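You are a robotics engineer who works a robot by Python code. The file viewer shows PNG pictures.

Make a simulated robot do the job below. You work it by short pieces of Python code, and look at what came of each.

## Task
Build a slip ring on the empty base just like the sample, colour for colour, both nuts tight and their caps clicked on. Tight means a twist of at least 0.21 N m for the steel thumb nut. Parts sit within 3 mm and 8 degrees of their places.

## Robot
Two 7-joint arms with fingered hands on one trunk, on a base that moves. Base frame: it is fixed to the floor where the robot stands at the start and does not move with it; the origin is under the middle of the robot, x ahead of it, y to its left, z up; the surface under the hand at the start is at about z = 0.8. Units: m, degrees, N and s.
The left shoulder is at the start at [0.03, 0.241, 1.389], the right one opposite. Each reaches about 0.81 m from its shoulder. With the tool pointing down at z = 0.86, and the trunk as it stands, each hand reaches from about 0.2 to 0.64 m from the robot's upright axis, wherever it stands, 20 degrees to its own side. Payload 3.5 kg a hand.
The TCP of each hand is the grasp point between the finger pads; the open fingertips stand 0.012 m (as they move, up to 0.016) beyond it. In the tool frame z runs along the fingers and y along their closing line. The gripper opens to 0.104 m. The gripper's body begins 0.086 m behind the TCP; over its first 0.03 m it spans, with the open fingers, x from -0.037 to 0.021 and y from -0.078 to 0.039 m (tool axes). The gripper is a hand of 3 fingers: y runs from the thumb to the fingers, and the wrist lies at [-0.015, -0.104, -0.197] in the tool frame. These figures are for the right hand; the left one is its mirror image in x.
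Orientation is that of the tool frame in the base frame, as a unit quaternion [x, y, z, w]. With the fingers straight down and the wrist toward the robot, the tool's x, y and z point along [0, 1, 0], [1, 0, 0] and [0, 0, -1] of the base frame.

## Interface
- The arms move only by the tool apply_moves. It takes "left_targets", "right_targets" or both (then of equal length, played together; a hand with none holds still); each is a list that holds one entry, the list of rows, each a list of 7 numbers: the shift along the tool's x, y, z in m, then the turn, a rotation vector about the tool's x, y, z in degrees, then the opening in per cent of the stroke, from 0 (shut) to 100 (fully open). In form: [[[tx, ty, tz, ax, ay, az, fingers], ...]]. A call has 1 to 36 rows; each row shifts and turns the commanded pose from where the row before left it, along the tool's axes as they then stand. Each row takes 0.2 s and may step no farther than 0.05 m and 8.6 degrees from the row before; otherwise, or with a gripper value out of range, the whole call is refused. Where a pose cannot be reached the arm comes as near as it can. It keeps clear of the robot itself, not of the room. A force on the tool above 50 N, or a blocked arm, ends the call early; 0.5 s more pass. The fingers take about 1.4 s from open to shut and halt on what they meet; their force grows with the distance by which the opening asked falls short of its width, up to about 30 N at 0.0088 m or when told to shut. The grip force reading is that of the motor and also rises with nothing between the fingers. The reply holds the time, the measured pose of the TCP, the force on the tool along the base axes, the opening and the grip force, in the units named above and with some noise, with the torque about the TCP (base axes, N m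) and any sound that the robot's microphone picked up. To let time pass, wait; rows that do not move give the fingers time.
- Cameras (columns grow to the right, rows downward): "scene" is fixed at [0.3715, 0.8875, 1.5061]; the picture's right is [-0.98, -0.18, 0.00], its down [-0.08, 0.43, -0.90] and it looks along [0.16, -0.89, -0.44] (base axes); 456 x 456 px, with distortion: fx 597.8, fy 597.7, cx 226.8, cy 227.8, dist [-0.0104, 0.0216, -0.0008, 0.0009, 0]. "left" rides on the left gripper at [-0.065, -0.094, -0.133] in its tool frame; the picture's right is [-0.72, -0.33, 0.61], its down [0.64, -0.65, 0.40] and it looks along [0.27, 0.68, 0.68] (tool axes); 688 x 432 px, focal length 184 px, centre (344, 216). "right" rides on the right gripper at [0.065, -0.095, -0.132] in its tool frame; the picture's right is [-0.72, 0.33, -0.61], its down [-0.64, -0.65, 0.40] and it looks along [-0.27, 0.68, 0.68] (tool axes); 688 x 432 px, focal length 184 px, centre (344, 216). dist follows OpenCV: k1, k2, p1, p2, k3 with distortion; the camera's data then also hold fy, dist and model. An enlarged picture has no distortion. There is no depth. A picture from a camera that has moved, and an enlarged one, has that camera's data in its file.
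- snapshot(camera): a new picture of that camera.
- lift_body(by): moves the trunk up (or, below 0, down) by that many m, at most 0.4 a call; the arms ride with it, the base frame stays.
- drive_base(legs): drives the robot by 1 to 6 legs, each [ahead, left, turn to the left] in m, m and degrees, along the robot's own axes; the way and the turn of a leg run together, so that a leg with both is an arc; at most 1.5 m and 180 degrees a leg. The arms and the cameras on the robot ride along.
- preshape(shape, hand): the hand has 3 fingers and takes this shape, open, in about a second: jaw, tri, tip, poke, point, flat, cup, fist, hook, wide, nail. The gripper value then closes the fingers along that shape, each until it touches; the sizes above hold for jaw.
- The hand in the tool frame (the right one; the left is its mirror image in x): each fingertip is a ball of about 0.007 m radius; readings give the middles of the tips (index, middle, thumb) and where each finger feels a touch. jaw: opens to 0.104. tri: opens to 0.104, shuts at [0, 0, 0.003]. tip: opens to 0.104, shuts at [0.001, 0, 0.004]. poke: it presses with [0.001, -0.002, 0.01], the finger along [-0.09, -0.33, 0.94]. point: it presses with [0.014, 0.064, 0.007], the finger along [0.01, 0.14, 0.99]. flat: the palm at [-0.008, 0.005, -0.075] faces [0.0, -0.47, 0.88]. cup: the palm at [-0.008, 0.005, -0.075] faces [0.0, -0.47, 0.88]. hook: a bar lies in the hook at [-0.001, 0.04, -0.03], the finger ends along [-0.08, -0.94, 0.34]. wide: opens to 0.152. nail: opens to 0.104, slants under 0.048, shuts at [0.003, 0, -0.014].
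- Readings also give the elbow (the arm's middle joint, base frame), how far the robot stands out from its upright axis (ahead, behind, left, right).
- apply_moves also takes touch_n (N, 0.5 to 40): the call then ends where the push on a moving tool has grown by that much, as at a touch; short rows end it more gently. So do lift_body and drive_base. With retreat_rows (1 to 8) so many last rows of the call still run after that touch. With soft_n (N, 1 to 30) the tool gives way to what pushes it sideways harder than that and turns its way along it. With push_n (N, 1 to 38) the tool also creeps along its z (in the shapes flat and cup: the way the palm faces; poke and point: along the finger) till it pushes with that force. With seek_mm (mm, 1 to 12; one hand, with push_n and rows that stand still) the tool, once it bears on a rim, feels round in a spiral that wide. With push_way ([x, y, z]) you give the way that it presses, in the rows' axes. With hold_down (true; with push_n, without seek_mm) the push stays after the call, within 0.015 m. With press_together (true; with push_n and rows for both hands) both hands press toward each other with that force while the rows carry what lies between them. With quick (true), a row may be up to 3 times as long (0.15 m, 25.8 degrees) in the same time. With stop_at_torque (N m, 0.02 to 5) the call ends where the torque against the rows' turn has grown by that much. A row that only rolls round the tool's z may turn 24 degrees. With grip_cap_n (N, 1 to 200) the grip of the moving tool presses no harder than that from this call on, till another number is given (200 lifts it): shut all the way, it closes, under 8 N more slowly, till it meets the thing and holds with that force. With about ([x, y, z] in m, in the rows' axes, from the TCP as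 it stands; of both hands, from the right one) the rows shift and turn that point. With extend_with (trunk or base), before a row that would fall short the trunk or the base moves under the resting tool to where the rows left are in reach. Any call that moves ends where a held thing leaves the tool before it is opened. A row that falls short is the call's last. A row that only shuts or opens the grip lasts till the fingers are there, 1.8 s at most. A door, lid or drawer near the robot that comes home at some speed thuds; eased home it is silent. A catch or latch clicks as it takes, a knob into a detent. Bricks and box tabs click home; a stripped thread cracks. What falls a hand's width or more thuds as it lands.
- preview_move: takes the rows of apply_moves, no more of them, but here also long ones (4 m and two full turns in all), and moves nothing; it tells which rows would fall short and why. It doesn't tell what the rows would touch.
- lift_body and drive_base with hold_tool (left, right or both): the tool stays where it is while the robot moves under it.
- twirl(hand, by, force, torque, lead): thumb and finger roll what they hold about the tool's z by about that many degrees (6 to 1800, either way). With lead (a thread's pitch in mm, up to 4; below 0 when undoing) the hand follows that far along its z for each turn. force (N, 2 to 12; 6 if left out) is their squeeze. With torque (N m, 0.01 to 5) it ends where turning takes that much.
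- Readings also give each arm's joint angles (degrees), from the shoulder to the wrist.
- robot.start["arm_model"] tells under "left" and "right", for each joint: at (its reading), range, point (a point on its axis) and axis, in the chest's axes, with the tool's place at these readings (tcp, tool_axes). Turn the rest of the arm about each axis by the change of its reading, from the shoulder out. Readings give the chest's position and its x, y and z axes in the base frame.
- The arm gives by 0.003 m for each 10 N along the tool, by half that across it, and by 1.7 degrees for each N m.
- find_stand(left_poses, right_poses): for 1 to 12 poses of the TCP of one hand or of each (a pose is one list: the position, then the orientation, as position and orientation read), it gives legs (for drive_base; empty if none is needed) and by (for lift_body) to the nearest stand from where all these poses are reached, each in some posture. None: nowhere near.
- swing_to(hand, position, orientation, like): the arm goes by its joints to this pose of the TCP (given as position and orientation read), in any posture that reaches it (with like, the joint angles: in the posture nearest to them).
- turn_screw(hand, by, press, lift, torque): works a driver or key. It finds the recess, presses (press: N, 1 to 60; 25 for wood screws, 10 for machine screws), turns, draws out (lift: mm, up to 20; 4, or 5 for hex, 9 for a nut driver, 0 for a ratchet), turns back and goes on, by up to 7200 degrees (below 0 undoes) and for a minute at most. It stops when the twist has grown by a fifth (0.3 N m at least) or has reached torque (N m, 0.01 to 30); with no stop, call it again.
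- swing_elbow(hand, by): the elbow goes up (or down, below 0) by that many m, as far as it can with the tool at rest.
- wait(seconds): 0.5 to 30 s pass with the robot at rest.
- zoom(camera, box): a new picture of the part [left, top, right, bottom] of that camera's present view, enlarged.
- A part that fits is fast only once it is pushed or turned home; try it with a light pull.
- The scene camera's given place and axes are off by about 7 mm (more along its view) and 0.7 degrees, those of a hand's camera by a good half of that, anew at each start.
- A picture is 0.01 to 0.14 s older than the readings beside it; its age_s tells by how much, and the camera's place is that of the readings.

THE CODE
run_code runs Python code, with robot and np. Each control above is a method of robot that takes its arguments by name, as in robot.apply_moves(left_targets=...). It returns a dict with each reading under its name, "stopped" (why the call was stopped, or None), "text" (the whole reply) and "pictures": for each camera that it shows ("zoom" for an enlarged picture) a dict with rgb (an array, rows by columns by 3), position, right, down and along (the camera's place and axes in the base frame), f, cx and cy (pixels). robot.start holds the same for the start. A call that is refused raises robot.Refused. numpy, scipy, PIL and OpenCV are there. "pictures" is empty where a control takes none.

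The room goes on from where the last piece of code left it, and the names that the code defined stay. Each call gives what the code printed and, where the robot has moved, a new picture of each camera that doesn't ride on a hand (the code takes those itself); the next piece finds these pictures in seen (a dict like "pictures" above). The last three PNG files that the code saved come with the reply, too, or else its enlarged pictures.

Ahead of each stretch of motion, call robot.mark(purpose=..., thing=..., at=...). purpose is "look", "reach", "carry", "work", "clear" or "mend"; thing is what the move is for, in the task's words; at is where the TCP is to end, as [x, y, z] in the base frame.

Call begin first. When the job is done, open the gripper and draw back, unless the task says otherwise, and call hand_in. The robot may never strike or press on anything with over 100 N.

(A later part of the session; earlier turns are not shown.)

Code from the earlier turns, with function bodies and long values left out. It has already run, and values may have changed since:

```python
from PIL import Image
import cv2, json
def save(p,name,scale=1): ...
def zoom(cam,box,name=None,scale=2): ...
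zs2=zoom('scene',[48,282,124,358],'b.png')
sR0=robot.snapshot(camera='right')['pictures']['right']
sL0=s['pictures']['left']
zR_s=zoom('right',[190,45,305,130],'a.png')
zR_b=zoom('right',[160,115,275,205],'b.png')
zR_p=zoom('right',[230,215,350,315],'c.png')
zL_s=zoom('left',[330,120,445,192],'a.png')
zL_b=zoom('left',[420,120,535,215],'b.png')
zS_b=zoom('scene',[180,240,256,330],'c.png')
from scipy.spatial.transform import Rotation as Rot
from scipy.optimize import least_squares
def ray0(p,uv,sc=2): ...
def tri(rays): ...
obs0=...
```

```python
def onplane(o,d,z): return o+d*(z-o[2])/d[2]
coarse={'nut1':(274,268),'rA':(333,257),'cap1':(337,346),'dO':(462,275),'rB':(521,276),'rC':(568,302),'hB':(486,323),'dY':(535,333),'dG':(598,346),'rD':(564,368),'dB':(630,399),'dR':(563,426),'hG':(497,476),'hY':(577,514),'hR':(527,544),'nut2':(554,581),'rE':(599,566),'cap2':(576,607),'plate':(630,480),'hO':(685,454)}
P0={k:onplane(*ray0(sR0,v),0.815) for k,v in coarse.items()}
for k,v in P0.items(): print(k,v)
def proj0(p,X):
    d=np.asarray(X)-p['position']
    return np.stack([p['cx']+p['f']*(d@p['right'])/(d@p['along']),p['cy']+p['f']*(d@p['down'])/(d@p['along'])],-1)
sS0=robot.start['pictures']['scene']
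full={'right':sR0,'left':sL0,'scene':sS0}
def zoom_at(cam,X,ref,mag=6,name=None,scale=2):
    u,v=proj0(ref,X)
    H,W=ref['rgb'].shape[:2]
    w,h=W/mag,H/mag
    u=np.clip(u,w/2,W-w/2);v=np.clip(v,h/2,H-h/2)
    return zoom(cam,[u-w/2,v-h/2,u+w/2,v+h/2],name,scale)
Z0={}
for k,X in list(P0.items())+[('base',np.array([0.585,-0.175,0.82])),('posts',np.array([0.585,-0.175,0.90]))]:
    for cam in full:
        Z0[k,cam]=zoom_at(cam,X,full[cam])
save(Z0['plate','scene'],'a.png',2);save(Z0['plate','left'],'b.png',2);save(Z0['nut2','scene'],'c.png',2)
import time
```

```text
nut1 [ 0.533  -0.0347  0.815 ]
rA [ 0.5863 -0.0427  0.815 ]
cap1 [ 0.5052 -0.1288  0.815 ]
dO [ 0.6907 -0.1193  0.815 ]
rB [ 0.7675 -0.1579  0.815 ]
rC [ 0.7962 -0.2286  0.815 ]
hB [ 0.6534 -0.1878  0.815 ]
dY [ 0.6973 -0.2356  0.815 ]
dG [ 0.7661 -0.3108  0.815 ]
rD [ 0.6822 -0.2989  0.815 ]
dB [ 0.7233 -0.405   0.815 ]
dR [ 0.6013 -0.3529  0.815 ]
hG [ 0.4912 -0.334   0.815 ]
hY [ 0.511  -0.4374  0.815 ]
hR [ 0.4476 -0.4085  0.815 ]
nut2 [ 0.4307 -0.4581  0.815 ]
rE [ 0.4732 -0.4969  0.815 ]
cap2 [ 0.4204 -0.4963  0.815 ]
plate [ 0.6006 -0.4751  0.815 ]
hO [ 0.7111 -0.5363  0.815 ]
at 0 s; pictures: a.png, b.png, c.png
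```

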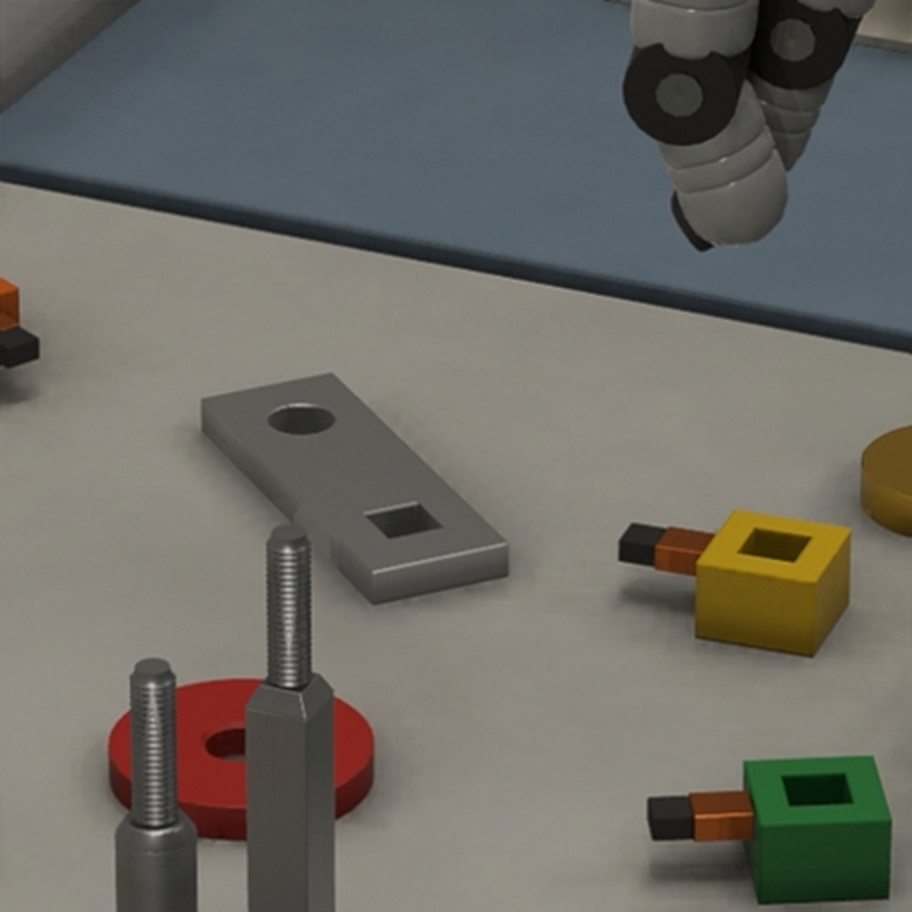

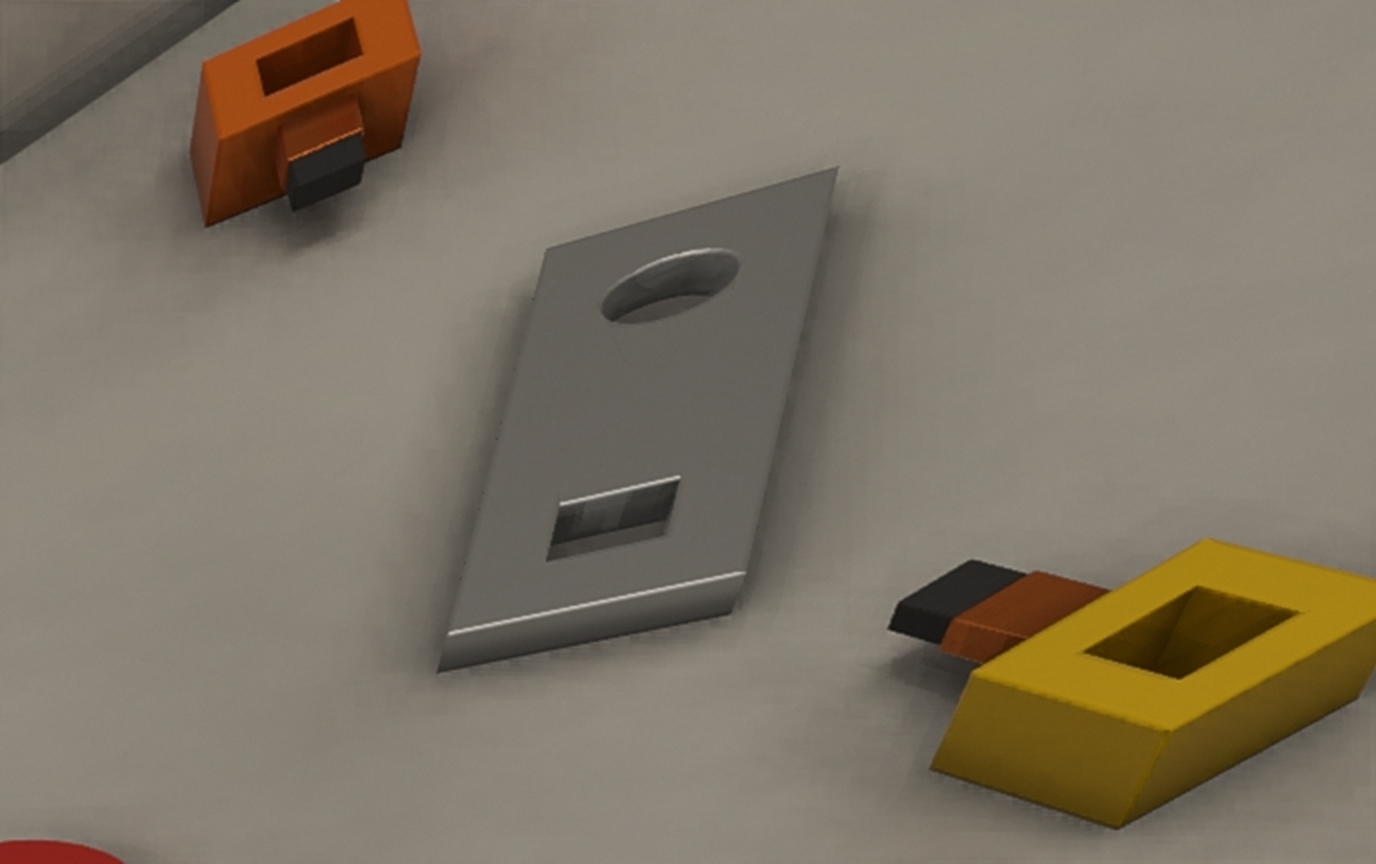

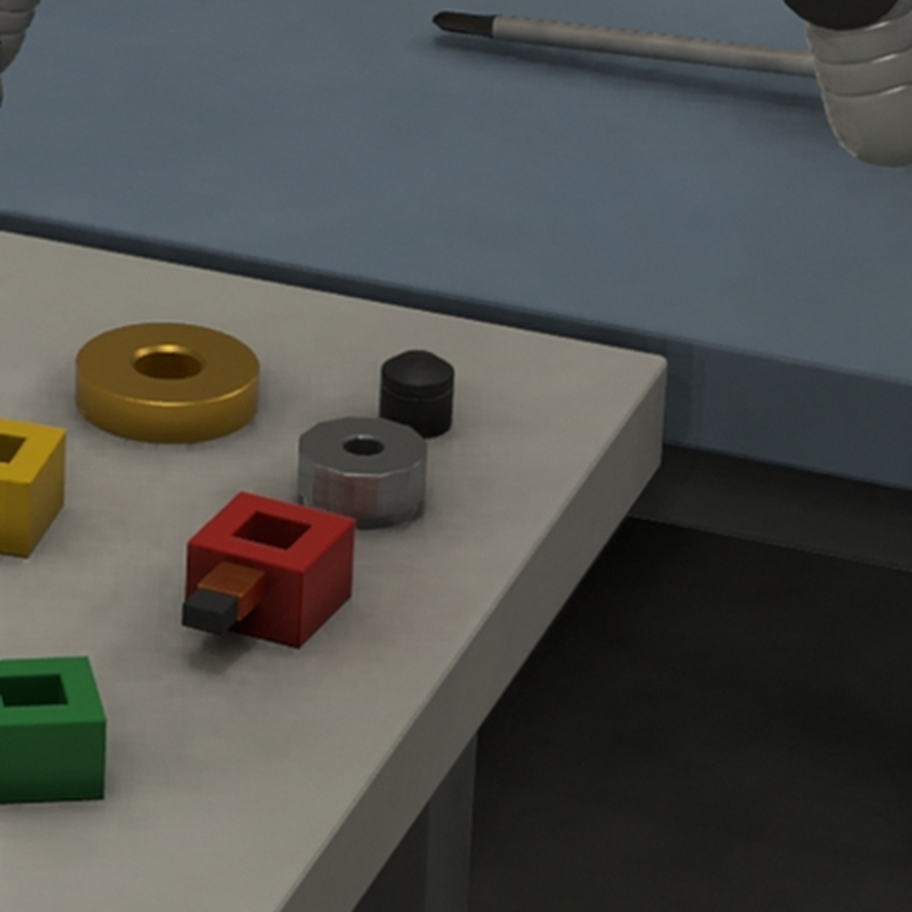

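```python
CAM={'left':np.zeros(6),'right':np.zeros(6),'scene':np.zeros(6)}
def campose(p,c):
    R=np.stack([p['right'],p['down'],p['along']],1).astype(float)
    U,_,Vt=np.linalg.svd(R);R=U@Vt
    return np.array(p['position'])+R@c[:3], R@Rot.from_rotvec(c[3:]).as_matrix()
def proj(p,cam,X,c=None):
    o,R=campose(p,CAM[cam] if c is None else c)
    d=(np.asarray(X)-o)@R
    return np.stack([p['cx']+p['f']*d[...,0]/d[...,2],p['cy']+p['f']*d[...,1]/d[...,2]],-1)
def ray(p,cam,uv,sc=2):
    o,R=campose(p,CAM[cam])
    u=(uv[0]+0.5)/sc-0.5; v=(uv[1]+0.5)/sc-0.5
    d=R@np.array([(u-p['cx'])/p['f'],(v-p['cy'])/p['f'],1]);return o,d/np.linalg.norm(d)
OBS=[]
for k,o in obs0.items():
    for p,cam,uv in zip([zR_b,zL_b,zS_b],['right','left','scene'],o):
        if uv and k!='cap': OBS.append((k,p,cam,uv))
pS,pL,nS=Z0['plate','scene'],Z0['plate','left'],Z0['nut2','scene']
for k,a,b,c in [('p1',(790,159),(449,633),(372,572)),('p2',(792,251),(745,572),(507,544)),('p3',(1019,185),(546,248),(202,400)),('p4',(1027,268),(838,167),(332,374)),
  ('pS',(843,209),(614,519),(404,520)),('pR',(980,222),(670,286),(301,418)),('hY',(680,368),(1191,632),(775,545)),('hG',(330,204),None,(818,789)),('hO',(1152,99),(309,57),None)]:
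    for p,cam,uv in zip([zR_p,pL,pS],['right','left','scene'],[a,b,c]):
        if uv: OBS.append((k,p,cam,uv))
for k,a,c in [('hR',(469,492),(273,529)),('rE',(778,585),(168,361)),('nut2',(583,653),(363,446))]:
    OBS+= [(k,zR_p,'right',a),(k,nS,'scene',c)]
for k,a,b,c in [('snl',(361,433),(500,762),(395,745)),('snr',(634,787),(877,520),(822,349)),('sfr',(834,762),(795,374),None),('ssr',(763,815),(882,427),(696,288)),('ssl',None,(444,712),(163,751))]:
    for p,cam,uv in zip([zR_s,zL_s,zs2],['right','left','scene'],[a,b,c]):
        if uv: OBS.append((k,p,cam,uv))
names=sorted({o[0] for o in OBS})
groups=[['nl','nr','fr','fl','snl','snr','sfr'],['sl','sr','ssr','ssl'],['rtop','stop'],['dO','dY'],['rA','rB','rC','rD','rE'],['p1','p2','p3','p4','pS','pR'],['hY','hG','hO','hR']]
X0=np.array([tri([ray(p,cam,uv) for k,p,cam,uv in OBS if k==n])[0] for n in names])
cams=['left','right','scene']
SIG={'left':np.array([.0025]*3+[np.radians(.25)]*3),'right':np.array([.0025]*3+[np.radians(.25)]*3),'scene':np.array([.004,.004,.007]+[np.radians(.45)]*3)}
def res(x):
    C={c:x[6*i:6*i+6] for i,c in enumerate(cams)};X=dict(zip(names,x[18:].reshape(-1,3)))
    r=[(proj(p,cam,X[k],C[cam])-((np.array(uv)+.5)/2-.5))/0.6 for k,p,cam,uv in OBS]
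    r+=[C[c]/SIG[c] for c in cams]
    for g in groups:
        z=np.array([X[k][2] for k in g]);r.append((z-z.mean())/0.0001)
    return np.concatenate(r)
sol=least_squares(res,np.r_[np.zeros(18),X0.ravel()],x_scale=0.001,loss='soft_l1')
for i,c in enumerate(cams):
    CAM[c]=sol.x[6*i:6*i+6];print(c,CAM[c][:3]*1000,np.degrees(CAM[c][3:]))
XB=dict(zip(names,sol.x[18:].reshape(-1,3)))
for k,v in XB.items():print(k,v)
r=res(sol.x)[:2*len(OBS)]*0.6;print(np.sqrt((r**2).mean()),abs(r).max())
cov=np.linalg.inv(sol.jac.T@sol.jac);print(np.sqrt(np.diag(cov))[:24]*1000)
```

```text
left [-0.3622  7.9098 -0.3593] [0.3539 0.1395 0.1554]
right [ 2.3826 -1.0971  4.2252] [-0.1435 -0.2898 -0.1556]
scene [ 3.8408 -1.6306  0.645 ] [0.0148 0.5533 0.3953]
dO [ 0.694  -0.1219  0.8113]
dY [ 0.7001 -0.2381  0.8113]
fl [ 0.6242 -0.1245  0.8147]
fr [ 0.5933 -0.2425  0.8147]
hG [ 0.4884 -0.3373  0.8216]
hO [ 0.7094 -0.5368  0.8216]
hR [ 0.4477 -0.4116  0.8216]
hY [ 0.5086 -0.4399  0.8216]
nl [ 0.556  -0.1069  0.8146]
nr [ 0.5253 -0.2247  0.8147]
nut2 [ 0.4324 -0.4611  0.8167]
p1 [ 0.5931 -0.4336  0.8113]
p2 [ 0.5669 -0.4511  0.8113]
p3 [ 0.6441 -0.5087  0.8113]
p4 [ 0.6179 -0.5264  0.8113]
pR [ 0.6207 -0.5025  0.8113]
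pS [ 0.5904 -0.458   0.8113]
rA [ 0.5878 -0.0441  0.8137]
rB [ 0.7698 -0.1603  0.8137]
rC [ 0.7987 -0.2318  0.8137]
rD [ 0.6852 -0.3004  0.8137]
rE [ 0.477  -0.5006  0.8136]
rtop [ 0.5818 -0.1487  0.9405]
sfr [ 0.8322 -0.115   0.8146]
sl [ 0.5938 -0.1035  0.811 ]
snl [0.7947 0.0196 0.8146]
snr [ 0.7642 -0.0982  0.8147]
sr [ 0.5562 -0.2458  0.811 ]
ssl [0.8326 0.0229 0.811 ]
ssr [ 0.7947 -0.1185  0.811 ]
stop [ 0.5682 -0.2009  0.9406]
0.467465499811832 2.1682849505622244
[1.9771 3.3764 2.1548 2.8701 1.9136 2.5177 3.4932 2.2419 2.9345 2.5055 2.9988 2.5521 4.2123 3.0389 6.2256 1.3906 3.2266 2.0496 3.9943 3.0779 3.6124 4.1013
 3.2838 3.6122]
at 0 s; pictures: none, as the robot has not moved
```

```python
from scipy.ndimage import gaussian_filter, map_coordinates
def prep(p):
    if 'g' not in p:
        im=np.asarray(p['rgb']).astype(np.float32)
        p['g']=gaussian_filter(im,(0.8,0.8,0))
    return p['g']
def edge_search(p,uv,n,w):
    g=prep(p);t=np.arange(-w-1,w+1.01,0.25)
    pts=uv[:,None,:]+t[None,:,None]*n[:,None,:]
    tang=np.stack([-n[:,1],n[:,0]],1)
    prof=0
    for s_ in(-1,0,1):
        q=pts+s_*tang[:,None,:]
        prof=prof+np.stack([map_coordinates(g[...,c],[q[...,1],q[...,0]],order=1,mode='nearest') for c in range(3)],-1)/3
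    d=np.linalg.norm(prof[:,8:]-prof[:,:-8],axis=-1)/2;tt=t[4:-4]
    dw=d*np.exp(-0.5*(tt/(w*0.9))**2)
    i=np.clip(dw.argmax(1),1,len(tt)-2);a=np.arange(len(i))
    y0,y1,y2=d[a,i-1],d[a,i],d[a,i+1]
    off=np.clip(0.5*(y0-y2)/(y0-2*y1+y2-1e-9),-1,1)
    H,W=g.shape[:2]
    ok=(uv[:,0]>w+2)&(uv[:,0]<W-w-3)&(uv[:,1]>w+2)&(uv[:,1]<H-w-3)&(y1>3)&(i>1)&(i<len(tt)-2)
    return uv+n*(tt[i]+0.25*off)[:,None],ok,y1
# a model: fn(params, campos)-> (points Nx3, tangents Nx3, visible mask)
def circ(c,R,z,Rm=np.eye(3),n=48):
    a=np.arange(n)*2*np.pi/n
    nn=np.stack([np.cos(a),np.sin(a),0*a],1)@Rm.T;t=np.stack([-np.sin(a),np.cos(a),0*a],1)@Rm.T
    return c+R*nn+z*Rm[:,2],t,nn
def cyl_edges(c,R,h,r,o,Rm=np.eye(3),neartop=True):
    # c: centre of bottom face
    P,T,N=circ(c,R,h,Rm);v=np.ones(len(P),bool) if neartop else ((o-P)*N).sum(1)<0
    P2,T2,N2=circ(c,R,0,Rm);dd=o-P2;v2=(dd*N2).sum(1)/np.linalg.norm(dd,axis=1)>0.05
    Ps,Ts,Vs=[P,P2],[T,T2],[v,v2]
    if r:
        P3,T3,N3=circ(c,r,h,Rm,24);Ps.append(P3);Ts.append(T3);Vs.append(np.ones(24,bool))
    return np.vstack(Ps),np.vstack(Ts),np.concatenate(Vs)
def seg(a,b,n=8):
    t=np.linspace(.12,.88,n)[:,None];return a+(b-a)*t,np.tile((b-a)/np.linalg.norm(b-a),(n,1))
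def box_edges(c,sx,sy,z0,z1,Rm,o,hole=None,n=8):
    C=lambda x,y,z:c+Rm@np.array([x,y,z])
    cs=[(1,1),(-1,1),(-1,-1),(1,-1)];ns=[(0,1),(-1,0),(0,-1),(1,0)]
    Ps,Ts,Vs=[],[],[]
    vis=[(Rm@np.array([*ns[i],0]))@(o-C(ns[i][0]*sx/2,ns[i][1]*sy/2,z1))/np.linalg.norm(o-c)>0.12 for i in range(4)]
    for i in range(4):
        a,b=cs[i],cs[(i+1)%4]
        for (A,B,v) in [(C(a[0]*sx/2,a[1]*sy/2,z1),C(b[0]*sx/2,b[1]*sy/2,z1),True),(C(a[0]*sx/2,a[1]*sy/2,z0),C(b[0]*sx/2,b[1]*sy/2,z0),vis[i]),(C(a[0]*sx/2,a[1]*sy/2,z0),C(a[0]*sx/2,a[1]*sy/2,z1),vis[i] or vis[i-1])]:
            P,T=seg(A,B,n);Ps.append(P);Ts.append(T);Vs.append(np.full(n,v))
        if hole:
            P,T=seg(C(a[0]*hole/2,a[1]*hole/2,z1),C(b[0]*hole/2,b[1]*hole/2,z1),n);Ps.append(P);Ts.append(T);Vs.append(np.full(n,True))
    return np.vstack(Ps),np.vstack(Ts),np.concatenate(Vs)
def Rz(d): return Rot.from_euler('z',d,degrees=True).as_matrix()
def measure(model,x,p,cam,w,mask=None):
    o,_=campose(p,CAM[cam]);P,T,V=model(x,o)
    uv=proj(p,cam,P);t=proj(p,cam,P+1e-4*T)-uv;t/=np.linalg.norm(t,axis=1)[:,None]+1e-12
    n=np.stack([-t[:,1],t[:,0]],1)
    q,ok,st=edge_search(p,uv,n,w)
    ok&=V
    if mask is not None: ok&=mask(P,uv)
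    return q,n,ok
def fit(model,x0,views,ws=(10,6,4,2.5),prior=None,scale=0.001,mask=None):
    x=np.array(x0,float)
    for w in ws:
        M=[measure(model,x,p,cam,w,mask) for p,cam in views]
        def rs(x):
            r=[]
            for (p,cam),(q,n,ok) in zip(views,M):
                P,_,_=model(x,campose(p,CAM[cam])[0]);r.append((((proj(p,cam,P)-q)*n).sum(1))[ok])
            if prior is not None: r.append(prior(x))
            return np.concatenate(r)
        s_=least_squares(rs,x,loss='cauchy',f_scale=max(w/4,0.5),x_scale=scale);x=s_.x
    r=rs(x);return x,(len(r),round(float(np.median(abs(r))),2))
def overlay(model,x,p,cam,sc=2,im=None,col=(0,255,0),V0=True):
    if im is None: im=np.array(Image.fromarray(np.asarray(p['rgb']).astype(np.uint8)).resize((p['rgb'].shape[1]*sc,p['rgb'].shape[0]*sc),Image.LANCZOS))
    P,T,V=model(x,campose(p,CAM[cam])[0])
    for u,v in (proj(p,cam,P[V])+.5)*sc-.5:
        if abs(u)<1e4 and abs(v)<1e4: cv2.circle(im,(int(round(u*8)),int(round(v*8))),10,col,-1,cv2.LINE_AA,3)
    return im
def crop(im,p,cam,X,half=200,sc=2):
    u,v=((proj(p,cam,X)+.5)*sc).astype(int);im=np.pad(im,((half,half),(half,half),(0,0)))
    u=np.clip(u,0,im.shape[1]-2*half);v=np.clip(v,0,im.shape[0]-2*half)
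    return im[v:v+2*half,u:u+2*half]
def sheet(ims,name,nc=4):
    while len(ims)%nc: ims.append(np.zeros_like(ims[0]))
    Image.fromarray(np.vstack([np.hstack(ims[i:i+nc]) for i in range(0,len(ims),nc)])).save(name)
mcyl=lambda x,o:cyl_edges(np.array([x[0],x[1],x[2]-x[4]]),x[3],x[4],x[5],o)
FIT={};ims=[]
for k in ['dO','dY','dG','dB','dR','rA','rB','rC','rD','rE']:
    zt=0.8113 if k[0]=='d' else 0.8137
    X=XB[k] if k in XB else onplane(*ray(sR0,'right',coarse[k]),zt)
    x0=[X[0],X[1],zt]+([0.027,0.007,0.007] if k[0]=='d' else [0.02,0.009,0.007])
    views=[(Z0[k,c],c) for c in cams]
    x,q=fit(mcyl,x0,views);FIT[k]=x;print(k,x,q)
    if k in('dO','dB','rA','rD'):
        for p,c in views: ims.append(crop(overlay(mcyl,x,p,c),p,c,x[:3]))
sheet(ims,'a.png',3)
```

```text
dO [ 0.6937 -0.122   0.8112  0.0267  0.0072  0.0072] (279, 0.35)
dY [ 0.7002 -0.238   0.811   0.0267  0.0073  0.0072] (283, 0.3)
dG [ 0.7701 -0.3125  0.8111  0.0268  0.0071  0.0071] (281, 0.32)
dB [ 0.7288 -0.4083  0.8111  0.0268  0.0072  0.0071] (283, 0.29)
dR [ 0.6069 -0.3563  0.8108  0.0268  0.0071  0.0072] (256, 0.24)
rA [ 0.5877 -0.0442  0.8136  0.0197  0.0098  0.0082] (272, 0.29)
rB [ 0.7701 -0.1602  0.8131  0.0199  0.009   0.0074] (277, 0.35)
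rC [ 0.7987 -0.2317  0.813   0.0199  0.0089  0.0072] (277, 0.33)
rD [ 0.6852 -0.3003  0.813   0.0199  0.009   0.0075] (275, 0.28)
rE [ 0.4771 -0.5009  0.813   0.0198  0.0095  0.008 ] (205, 0.3)
at 0 s; pictures: a.png
```

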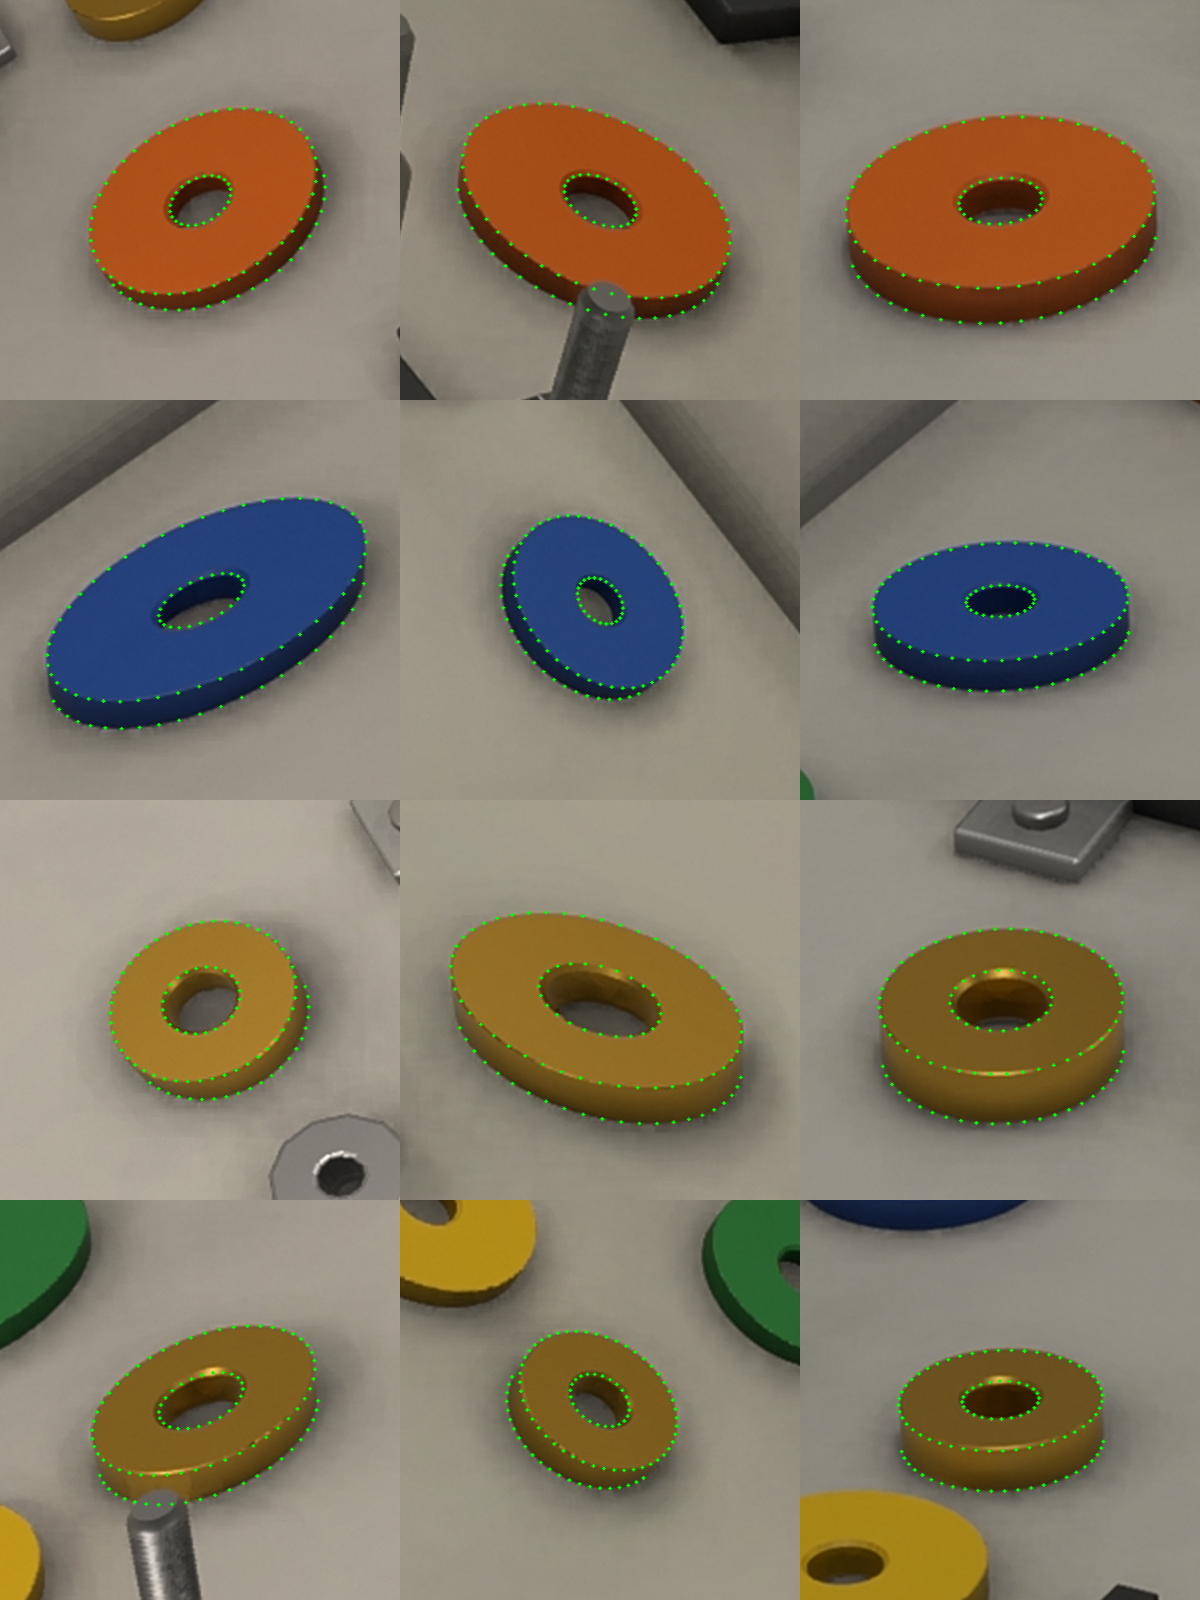

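```python
def cat(*L): return tuple(np.concatenate([l[i] for l in L]) for i in range(3))
mbox=lambda x,o:box_edges(np.array([x[0],x[1],x[2]]),x[4],x[5],-x[6],0,Rz(x[3]*1000),o,hole=x[7])
tips={'hG':(zR_p,(378,110)),'hY':(zR_p,(742,300)),'hR':(zR_p,(398,400)),'hO':(zR_p,(1088,108)),'hB':(zR_b,(1005,540))}
XB['hB']=onplane(*ray(zR_b,'right',(941,444)),0.8216)
ims=[]
for k in tips:
    T=onplane(*ray(tips[k][0],'right',tips[k][1]),0.8195);d=T-XB[k];yaw=np.degrees(np.arctan2(d[1],d[0]))
    views=[(Z0[k,c],c) for c in cams]
    x,q=fit(mbox,[*XB[k],yaw/1000,0.026,0.026,0.018,0.0125],views);FIT[k]=x;print(k,x,x[3]*1000,yaw,np.linalg.norm(d),q)
    if k in('hB','hG','hO'):
        for p,c in views: ims.append(crop(overlay(mbox,x,p,c),p,c,x[:3]))
def plate_edges(c,Rm,o,L=0.0905,W=0.0315,h=0.007,hs=0.0125,r=0.007,D=0.054):
    # c: centre of top face, +x toward round hole
    E=[box_edges(c,L,W,-h,0,Rm,o)]
    P,T,_=circ(c+Rm[:,0]*D/2,r,0,Rm,24);E.append((P,T,np.ones(24,bool)))
    cs=[(1,1),(-1,1),(-1,-1),(1,-1)]
    for i in range(4):
        P,T=seg(*[c+Rm@np.array([-D/2+a[0]*hs/2,a[1]*hs/2,0]) for a in(cs[i],cs[(i+1)%4])],6);E.append((P,T,np.ones(6,bool)))
    return cat(*E)
mpl=lambda x,o:plate_edges(x[:3],Rz(x[3]*1000),o,*x[4:])
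d=XB['pR']-XB['pS'];views=[(Z0['plate',c],c) for c in cams]
x,q=fit(mpl,[*(XB['pR']+XB['pS'])/2,np.degrees(np.arctan2(d[1],d[0]))/1000,.0905,.0315,.007,.0125,.007,.054],views);FIT['plate']=x;print('plate',x,x[3]*1000,q)
for p,c in views: ims.append(crop(overlay(mpl,x,p,c),p,c,x[:3],200))
sheet(ims,'a.png',3)
ims=[]
for k in ['nut1','nut2','cap1','cap2']:
    for c in cams:
        p=Z0[k,c];im=np.array(Image.fromarray(p['rgb']).resize((p['rgb'].shape[1]*3,p['rgb'].shape[0]*3),Image.LANCZOS));ims.append(crop(im,p,c,P0[k],200,3))
sheet(ims,'b.png',3)
```

```text
hG [ 0.4885 -0.3374  0.8213  0.0142  0.0259  0.026   0.0178  0.0127] 14.197111614252966 14.54607475658187 0.030803017441280917 (289, 0.2)
hY [ 0.509  -0.4399  0.8213 -0.0105  0.0259  0.0259  0.0178  0.0126] -10.500204111487221 -8.84344444706005 0.030096694697425427 (294, 0.2)
hR [ 0.4476 -0.4118  0.8213  0.07    0.0258  0.0258  0.0179  0.0127] 69.96735994345484 70.63199080384 0.030487008614589584 (277, 0.22)
hO [ 0.7095 -0.5369  0.8215  0.1372  0.0258  0.0259  0.0177  0.0125] 137.23546636480228 137.3277950492971 0.031202746788860373 (302, 0.27)
hB [ 0.6497 -0.1937  0.8215 -0.1066  0.0256  0.0257  0.0178  0.0125] -106.60308646865195 -108.51980560958008 0.030990391258206282 (272, 0.18)
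plate [ 0.6055 -0.48    0.8112 -0.0559  0.0918  0.0318  0.0076  0.0128  0.0073  0.0537] -55.94176014546474 (337, 0.3)
at 0 s; pictures: a.png, b.png
```

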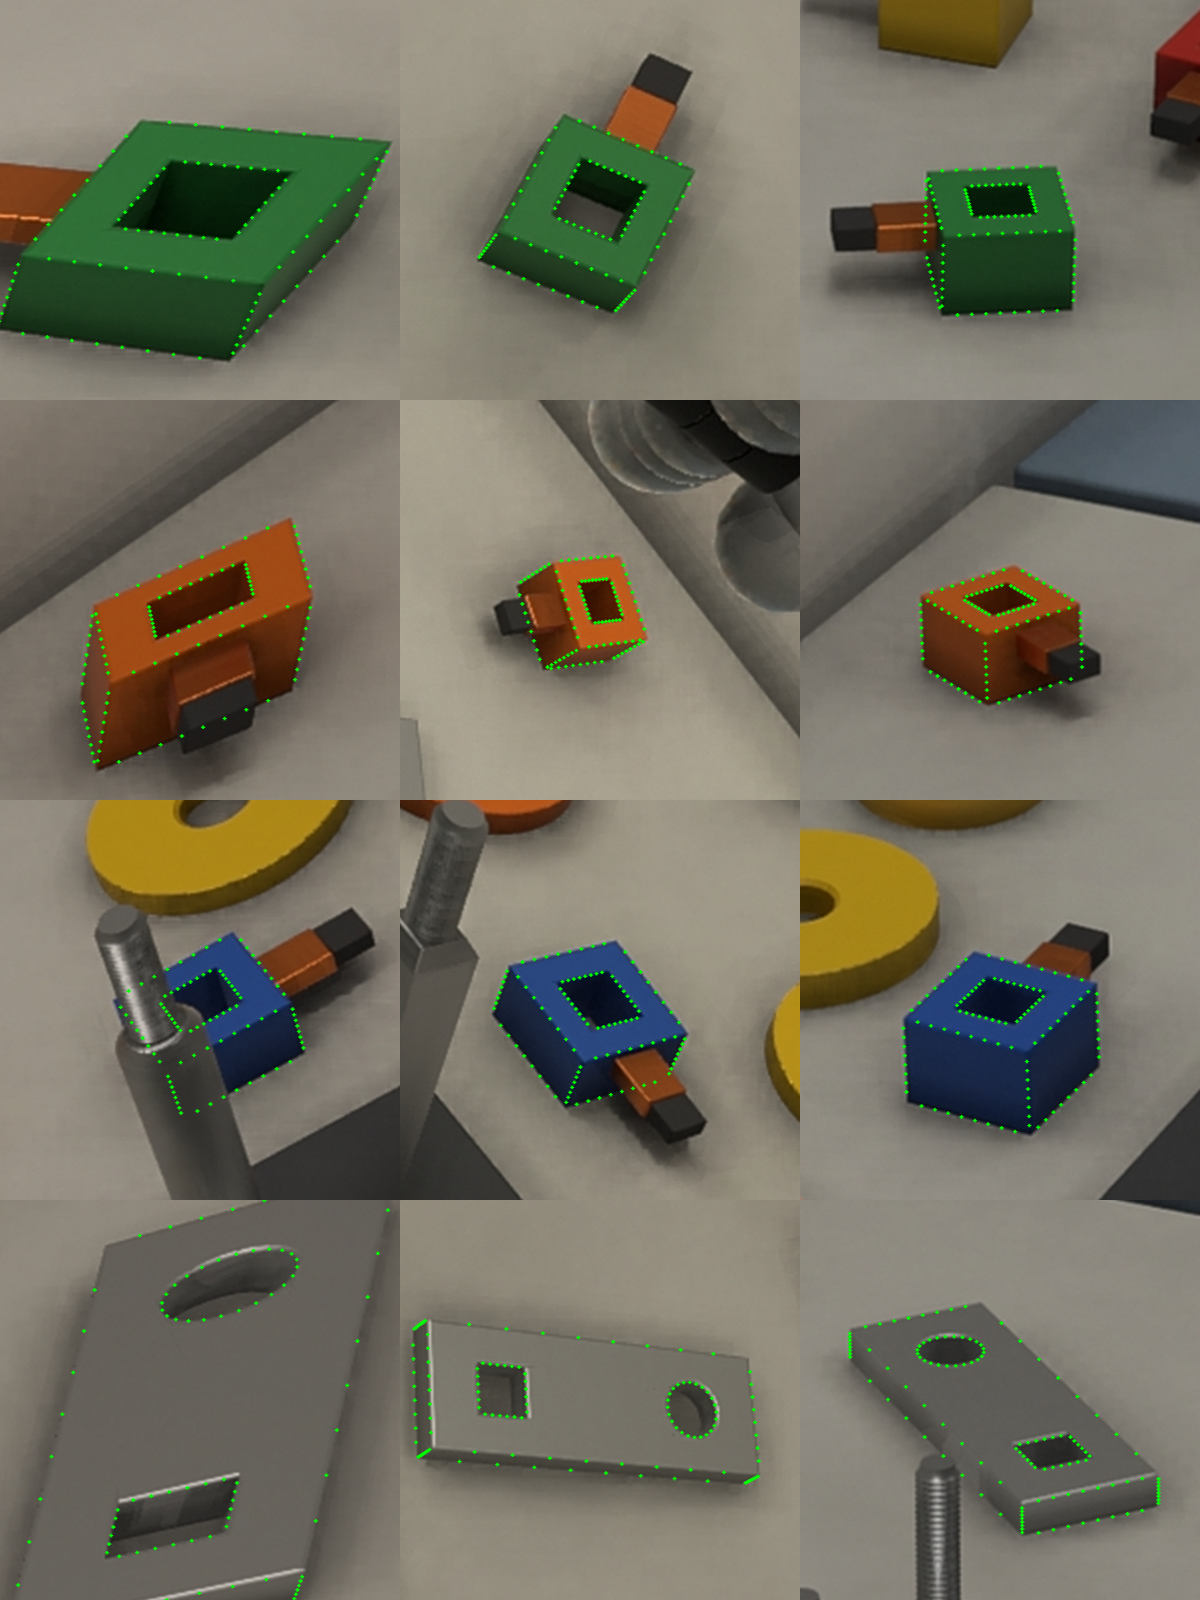

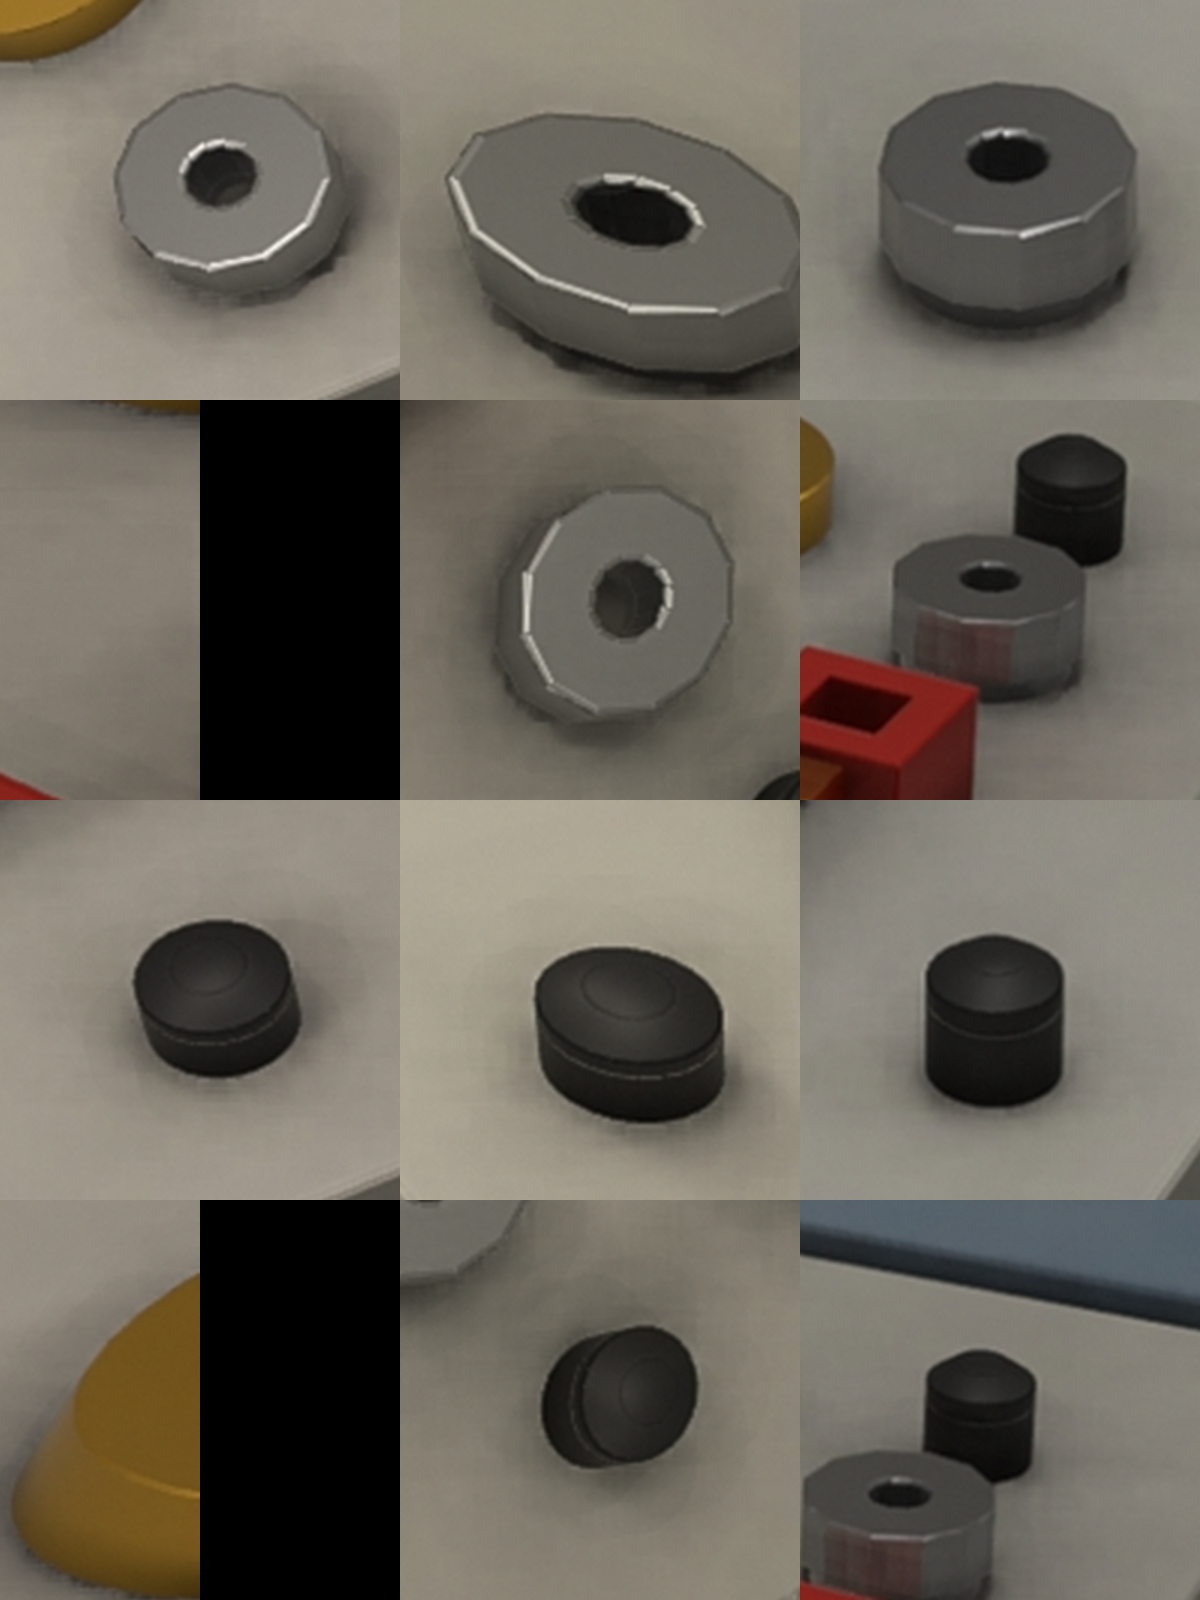

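```python
def cyl_sil(c,R,z0,z1,o,Rm=np.eye(3),n=10):
    ax=Rm[:,2];d=o-c;d=d-ax*(d@ax);L=np.linalg.norm(d);d/=L;s_=np.cross(ax,d);ca=R/L;sa=np.sqrt(1-ca*ca)
    E=[]
    for sg in(1,-1):
        b=c+R*(ca*d+sg*sa*s_);P,T=seg(b+ax*z0,b+ax*z1,n);E.append((P,T,np.ones(n,bool)))
    return cat(*E)
def sq_sil(c,s,z0,z1,Rm,o,n=10):
    P,T,V=box_edges(c,s,s,z0,z1,Rm,o,n=n);m=abs(T@Rm[:,2])>.9
    return P,T,V&m
def base_edges(x,o,parts=('plate','rp','sp','th')):
    # x: cx,cy (mid between posts), ztop, yaw(+x toward round post), L,W,h,off, D,Rr,S,Rt,Ht,Hs
    c=x[:3];Rm=Rz(x[3]*1000);L,W,h,off,D,Rr,S,Rt,Ht,Hs=x[4:14]
    cr=c+Rm[:,0]*D/2;cs=c-Rm[:,0]*D/2;E=[]
    if 'plate' in parts:E.append(box_edges(c+Rm[:,0]*off,L,W,-h,0,Rm,o,n=12))
    if 'rp' in parts:E.append(cyl_sil(cr,Rr,0.0,Hs,o,n=16))
    if 'sp' in parts:E.append(sq_sil(cs,S,0,Hs,Rm,o,n=16))
    if 'th' in parts:
        for q in(cr,cs):
            E.append(cyl_sil(q,Rt,Hs+0.005,Ht,o,n=10))
            P,T,N=circ(q,Rt*0.75,Ht,n=16);E.append((P,T,((o-P)*N).sum(1)<0))
    return cat(*E)
d=XB['rtop']-XB['stop'];c=(XB['rtop']+XB['stop'])/2
x0=[c[0],c[1],0.8147,np.degrees(np.arctan2(d[1],d[0]))/1000,0.122,0.07,0.011,0,0.054,0.007,0.012,0.004,0.126,0.096]
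viewsB0=[(zR_b,'right'),(zL_b,'left'),(zS_b,'scene')]
x,q=fit(base_edges,x0,viewsB0,ws=(6,4,3,2),prior=lambda x:np.array([(x[13]-0.096)/1e-5]));FIT['base']=x;print(x,x[3]*1000,q)
for (p,c),nm in zip(viewsB0,'abc'): Image.fromarray(overlay(base_edges,x,p,c)).save(nm+'.png')
mcyl2=lambda x,o:cat(cyl_edges(np.array([x[0],x[1],x[2]-x[4]]),x[3],x[4],0,o),cyl_sil(x[:3],x[3],-x[4],0,o,n=4))
for k,cs_ in [('nut1',cams),('nut2',['right','scene'])]:
    X=onplane(*ray(sR0,'right',coarse[k]),0.8167) if k=='nut1' else XB['nut2']
    x,q=fit(mcyl,[X[0],X[1],0.8167,0.0145,0.011,0.004],[(Z0[k,c],c) for c in cs_]);FIT[k]=x;print(k,x,q)
for k,cs_ in [('cap1',cams),('cap2',['right','scene'])]:
    X=onplane(*ray(sR0,'right',coarse[k]),0.812)
    x,q=fit(mcyl2,[X[0],X[1],0.8167,0.008,0.013],[(Z0[k,c],c) for c in cs_]);FIT[k]=x;print(k,x,q)
```

```text
[ 0.5751 -0.1746  0.8149  0.0752  0.1224  0.0707  0.0109  0.      0.0537  0.0069  0.0117  0.0038  0.1263  0.096 ] 75.24000190782589 (640, 0.33)
nut1 [ 0.5329 -0.0388  0.8174  0.0135  0.0138  0.0044] (280, 0.39)
nut2 [ 0.4322 -0.4607  0.8169  0.0135  0.013   0.0044] (180, 0.62)
cap1 [ 0.5062 -0.1313  0.8167  0.0077  0.013 ] (234, 0.28)
cap2 [ 0.4233 -0.5001  0.8164  0.0078  0.013 ] (145, 0.32)
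at 0 s; pictures: a.png, b.png, c.png
```

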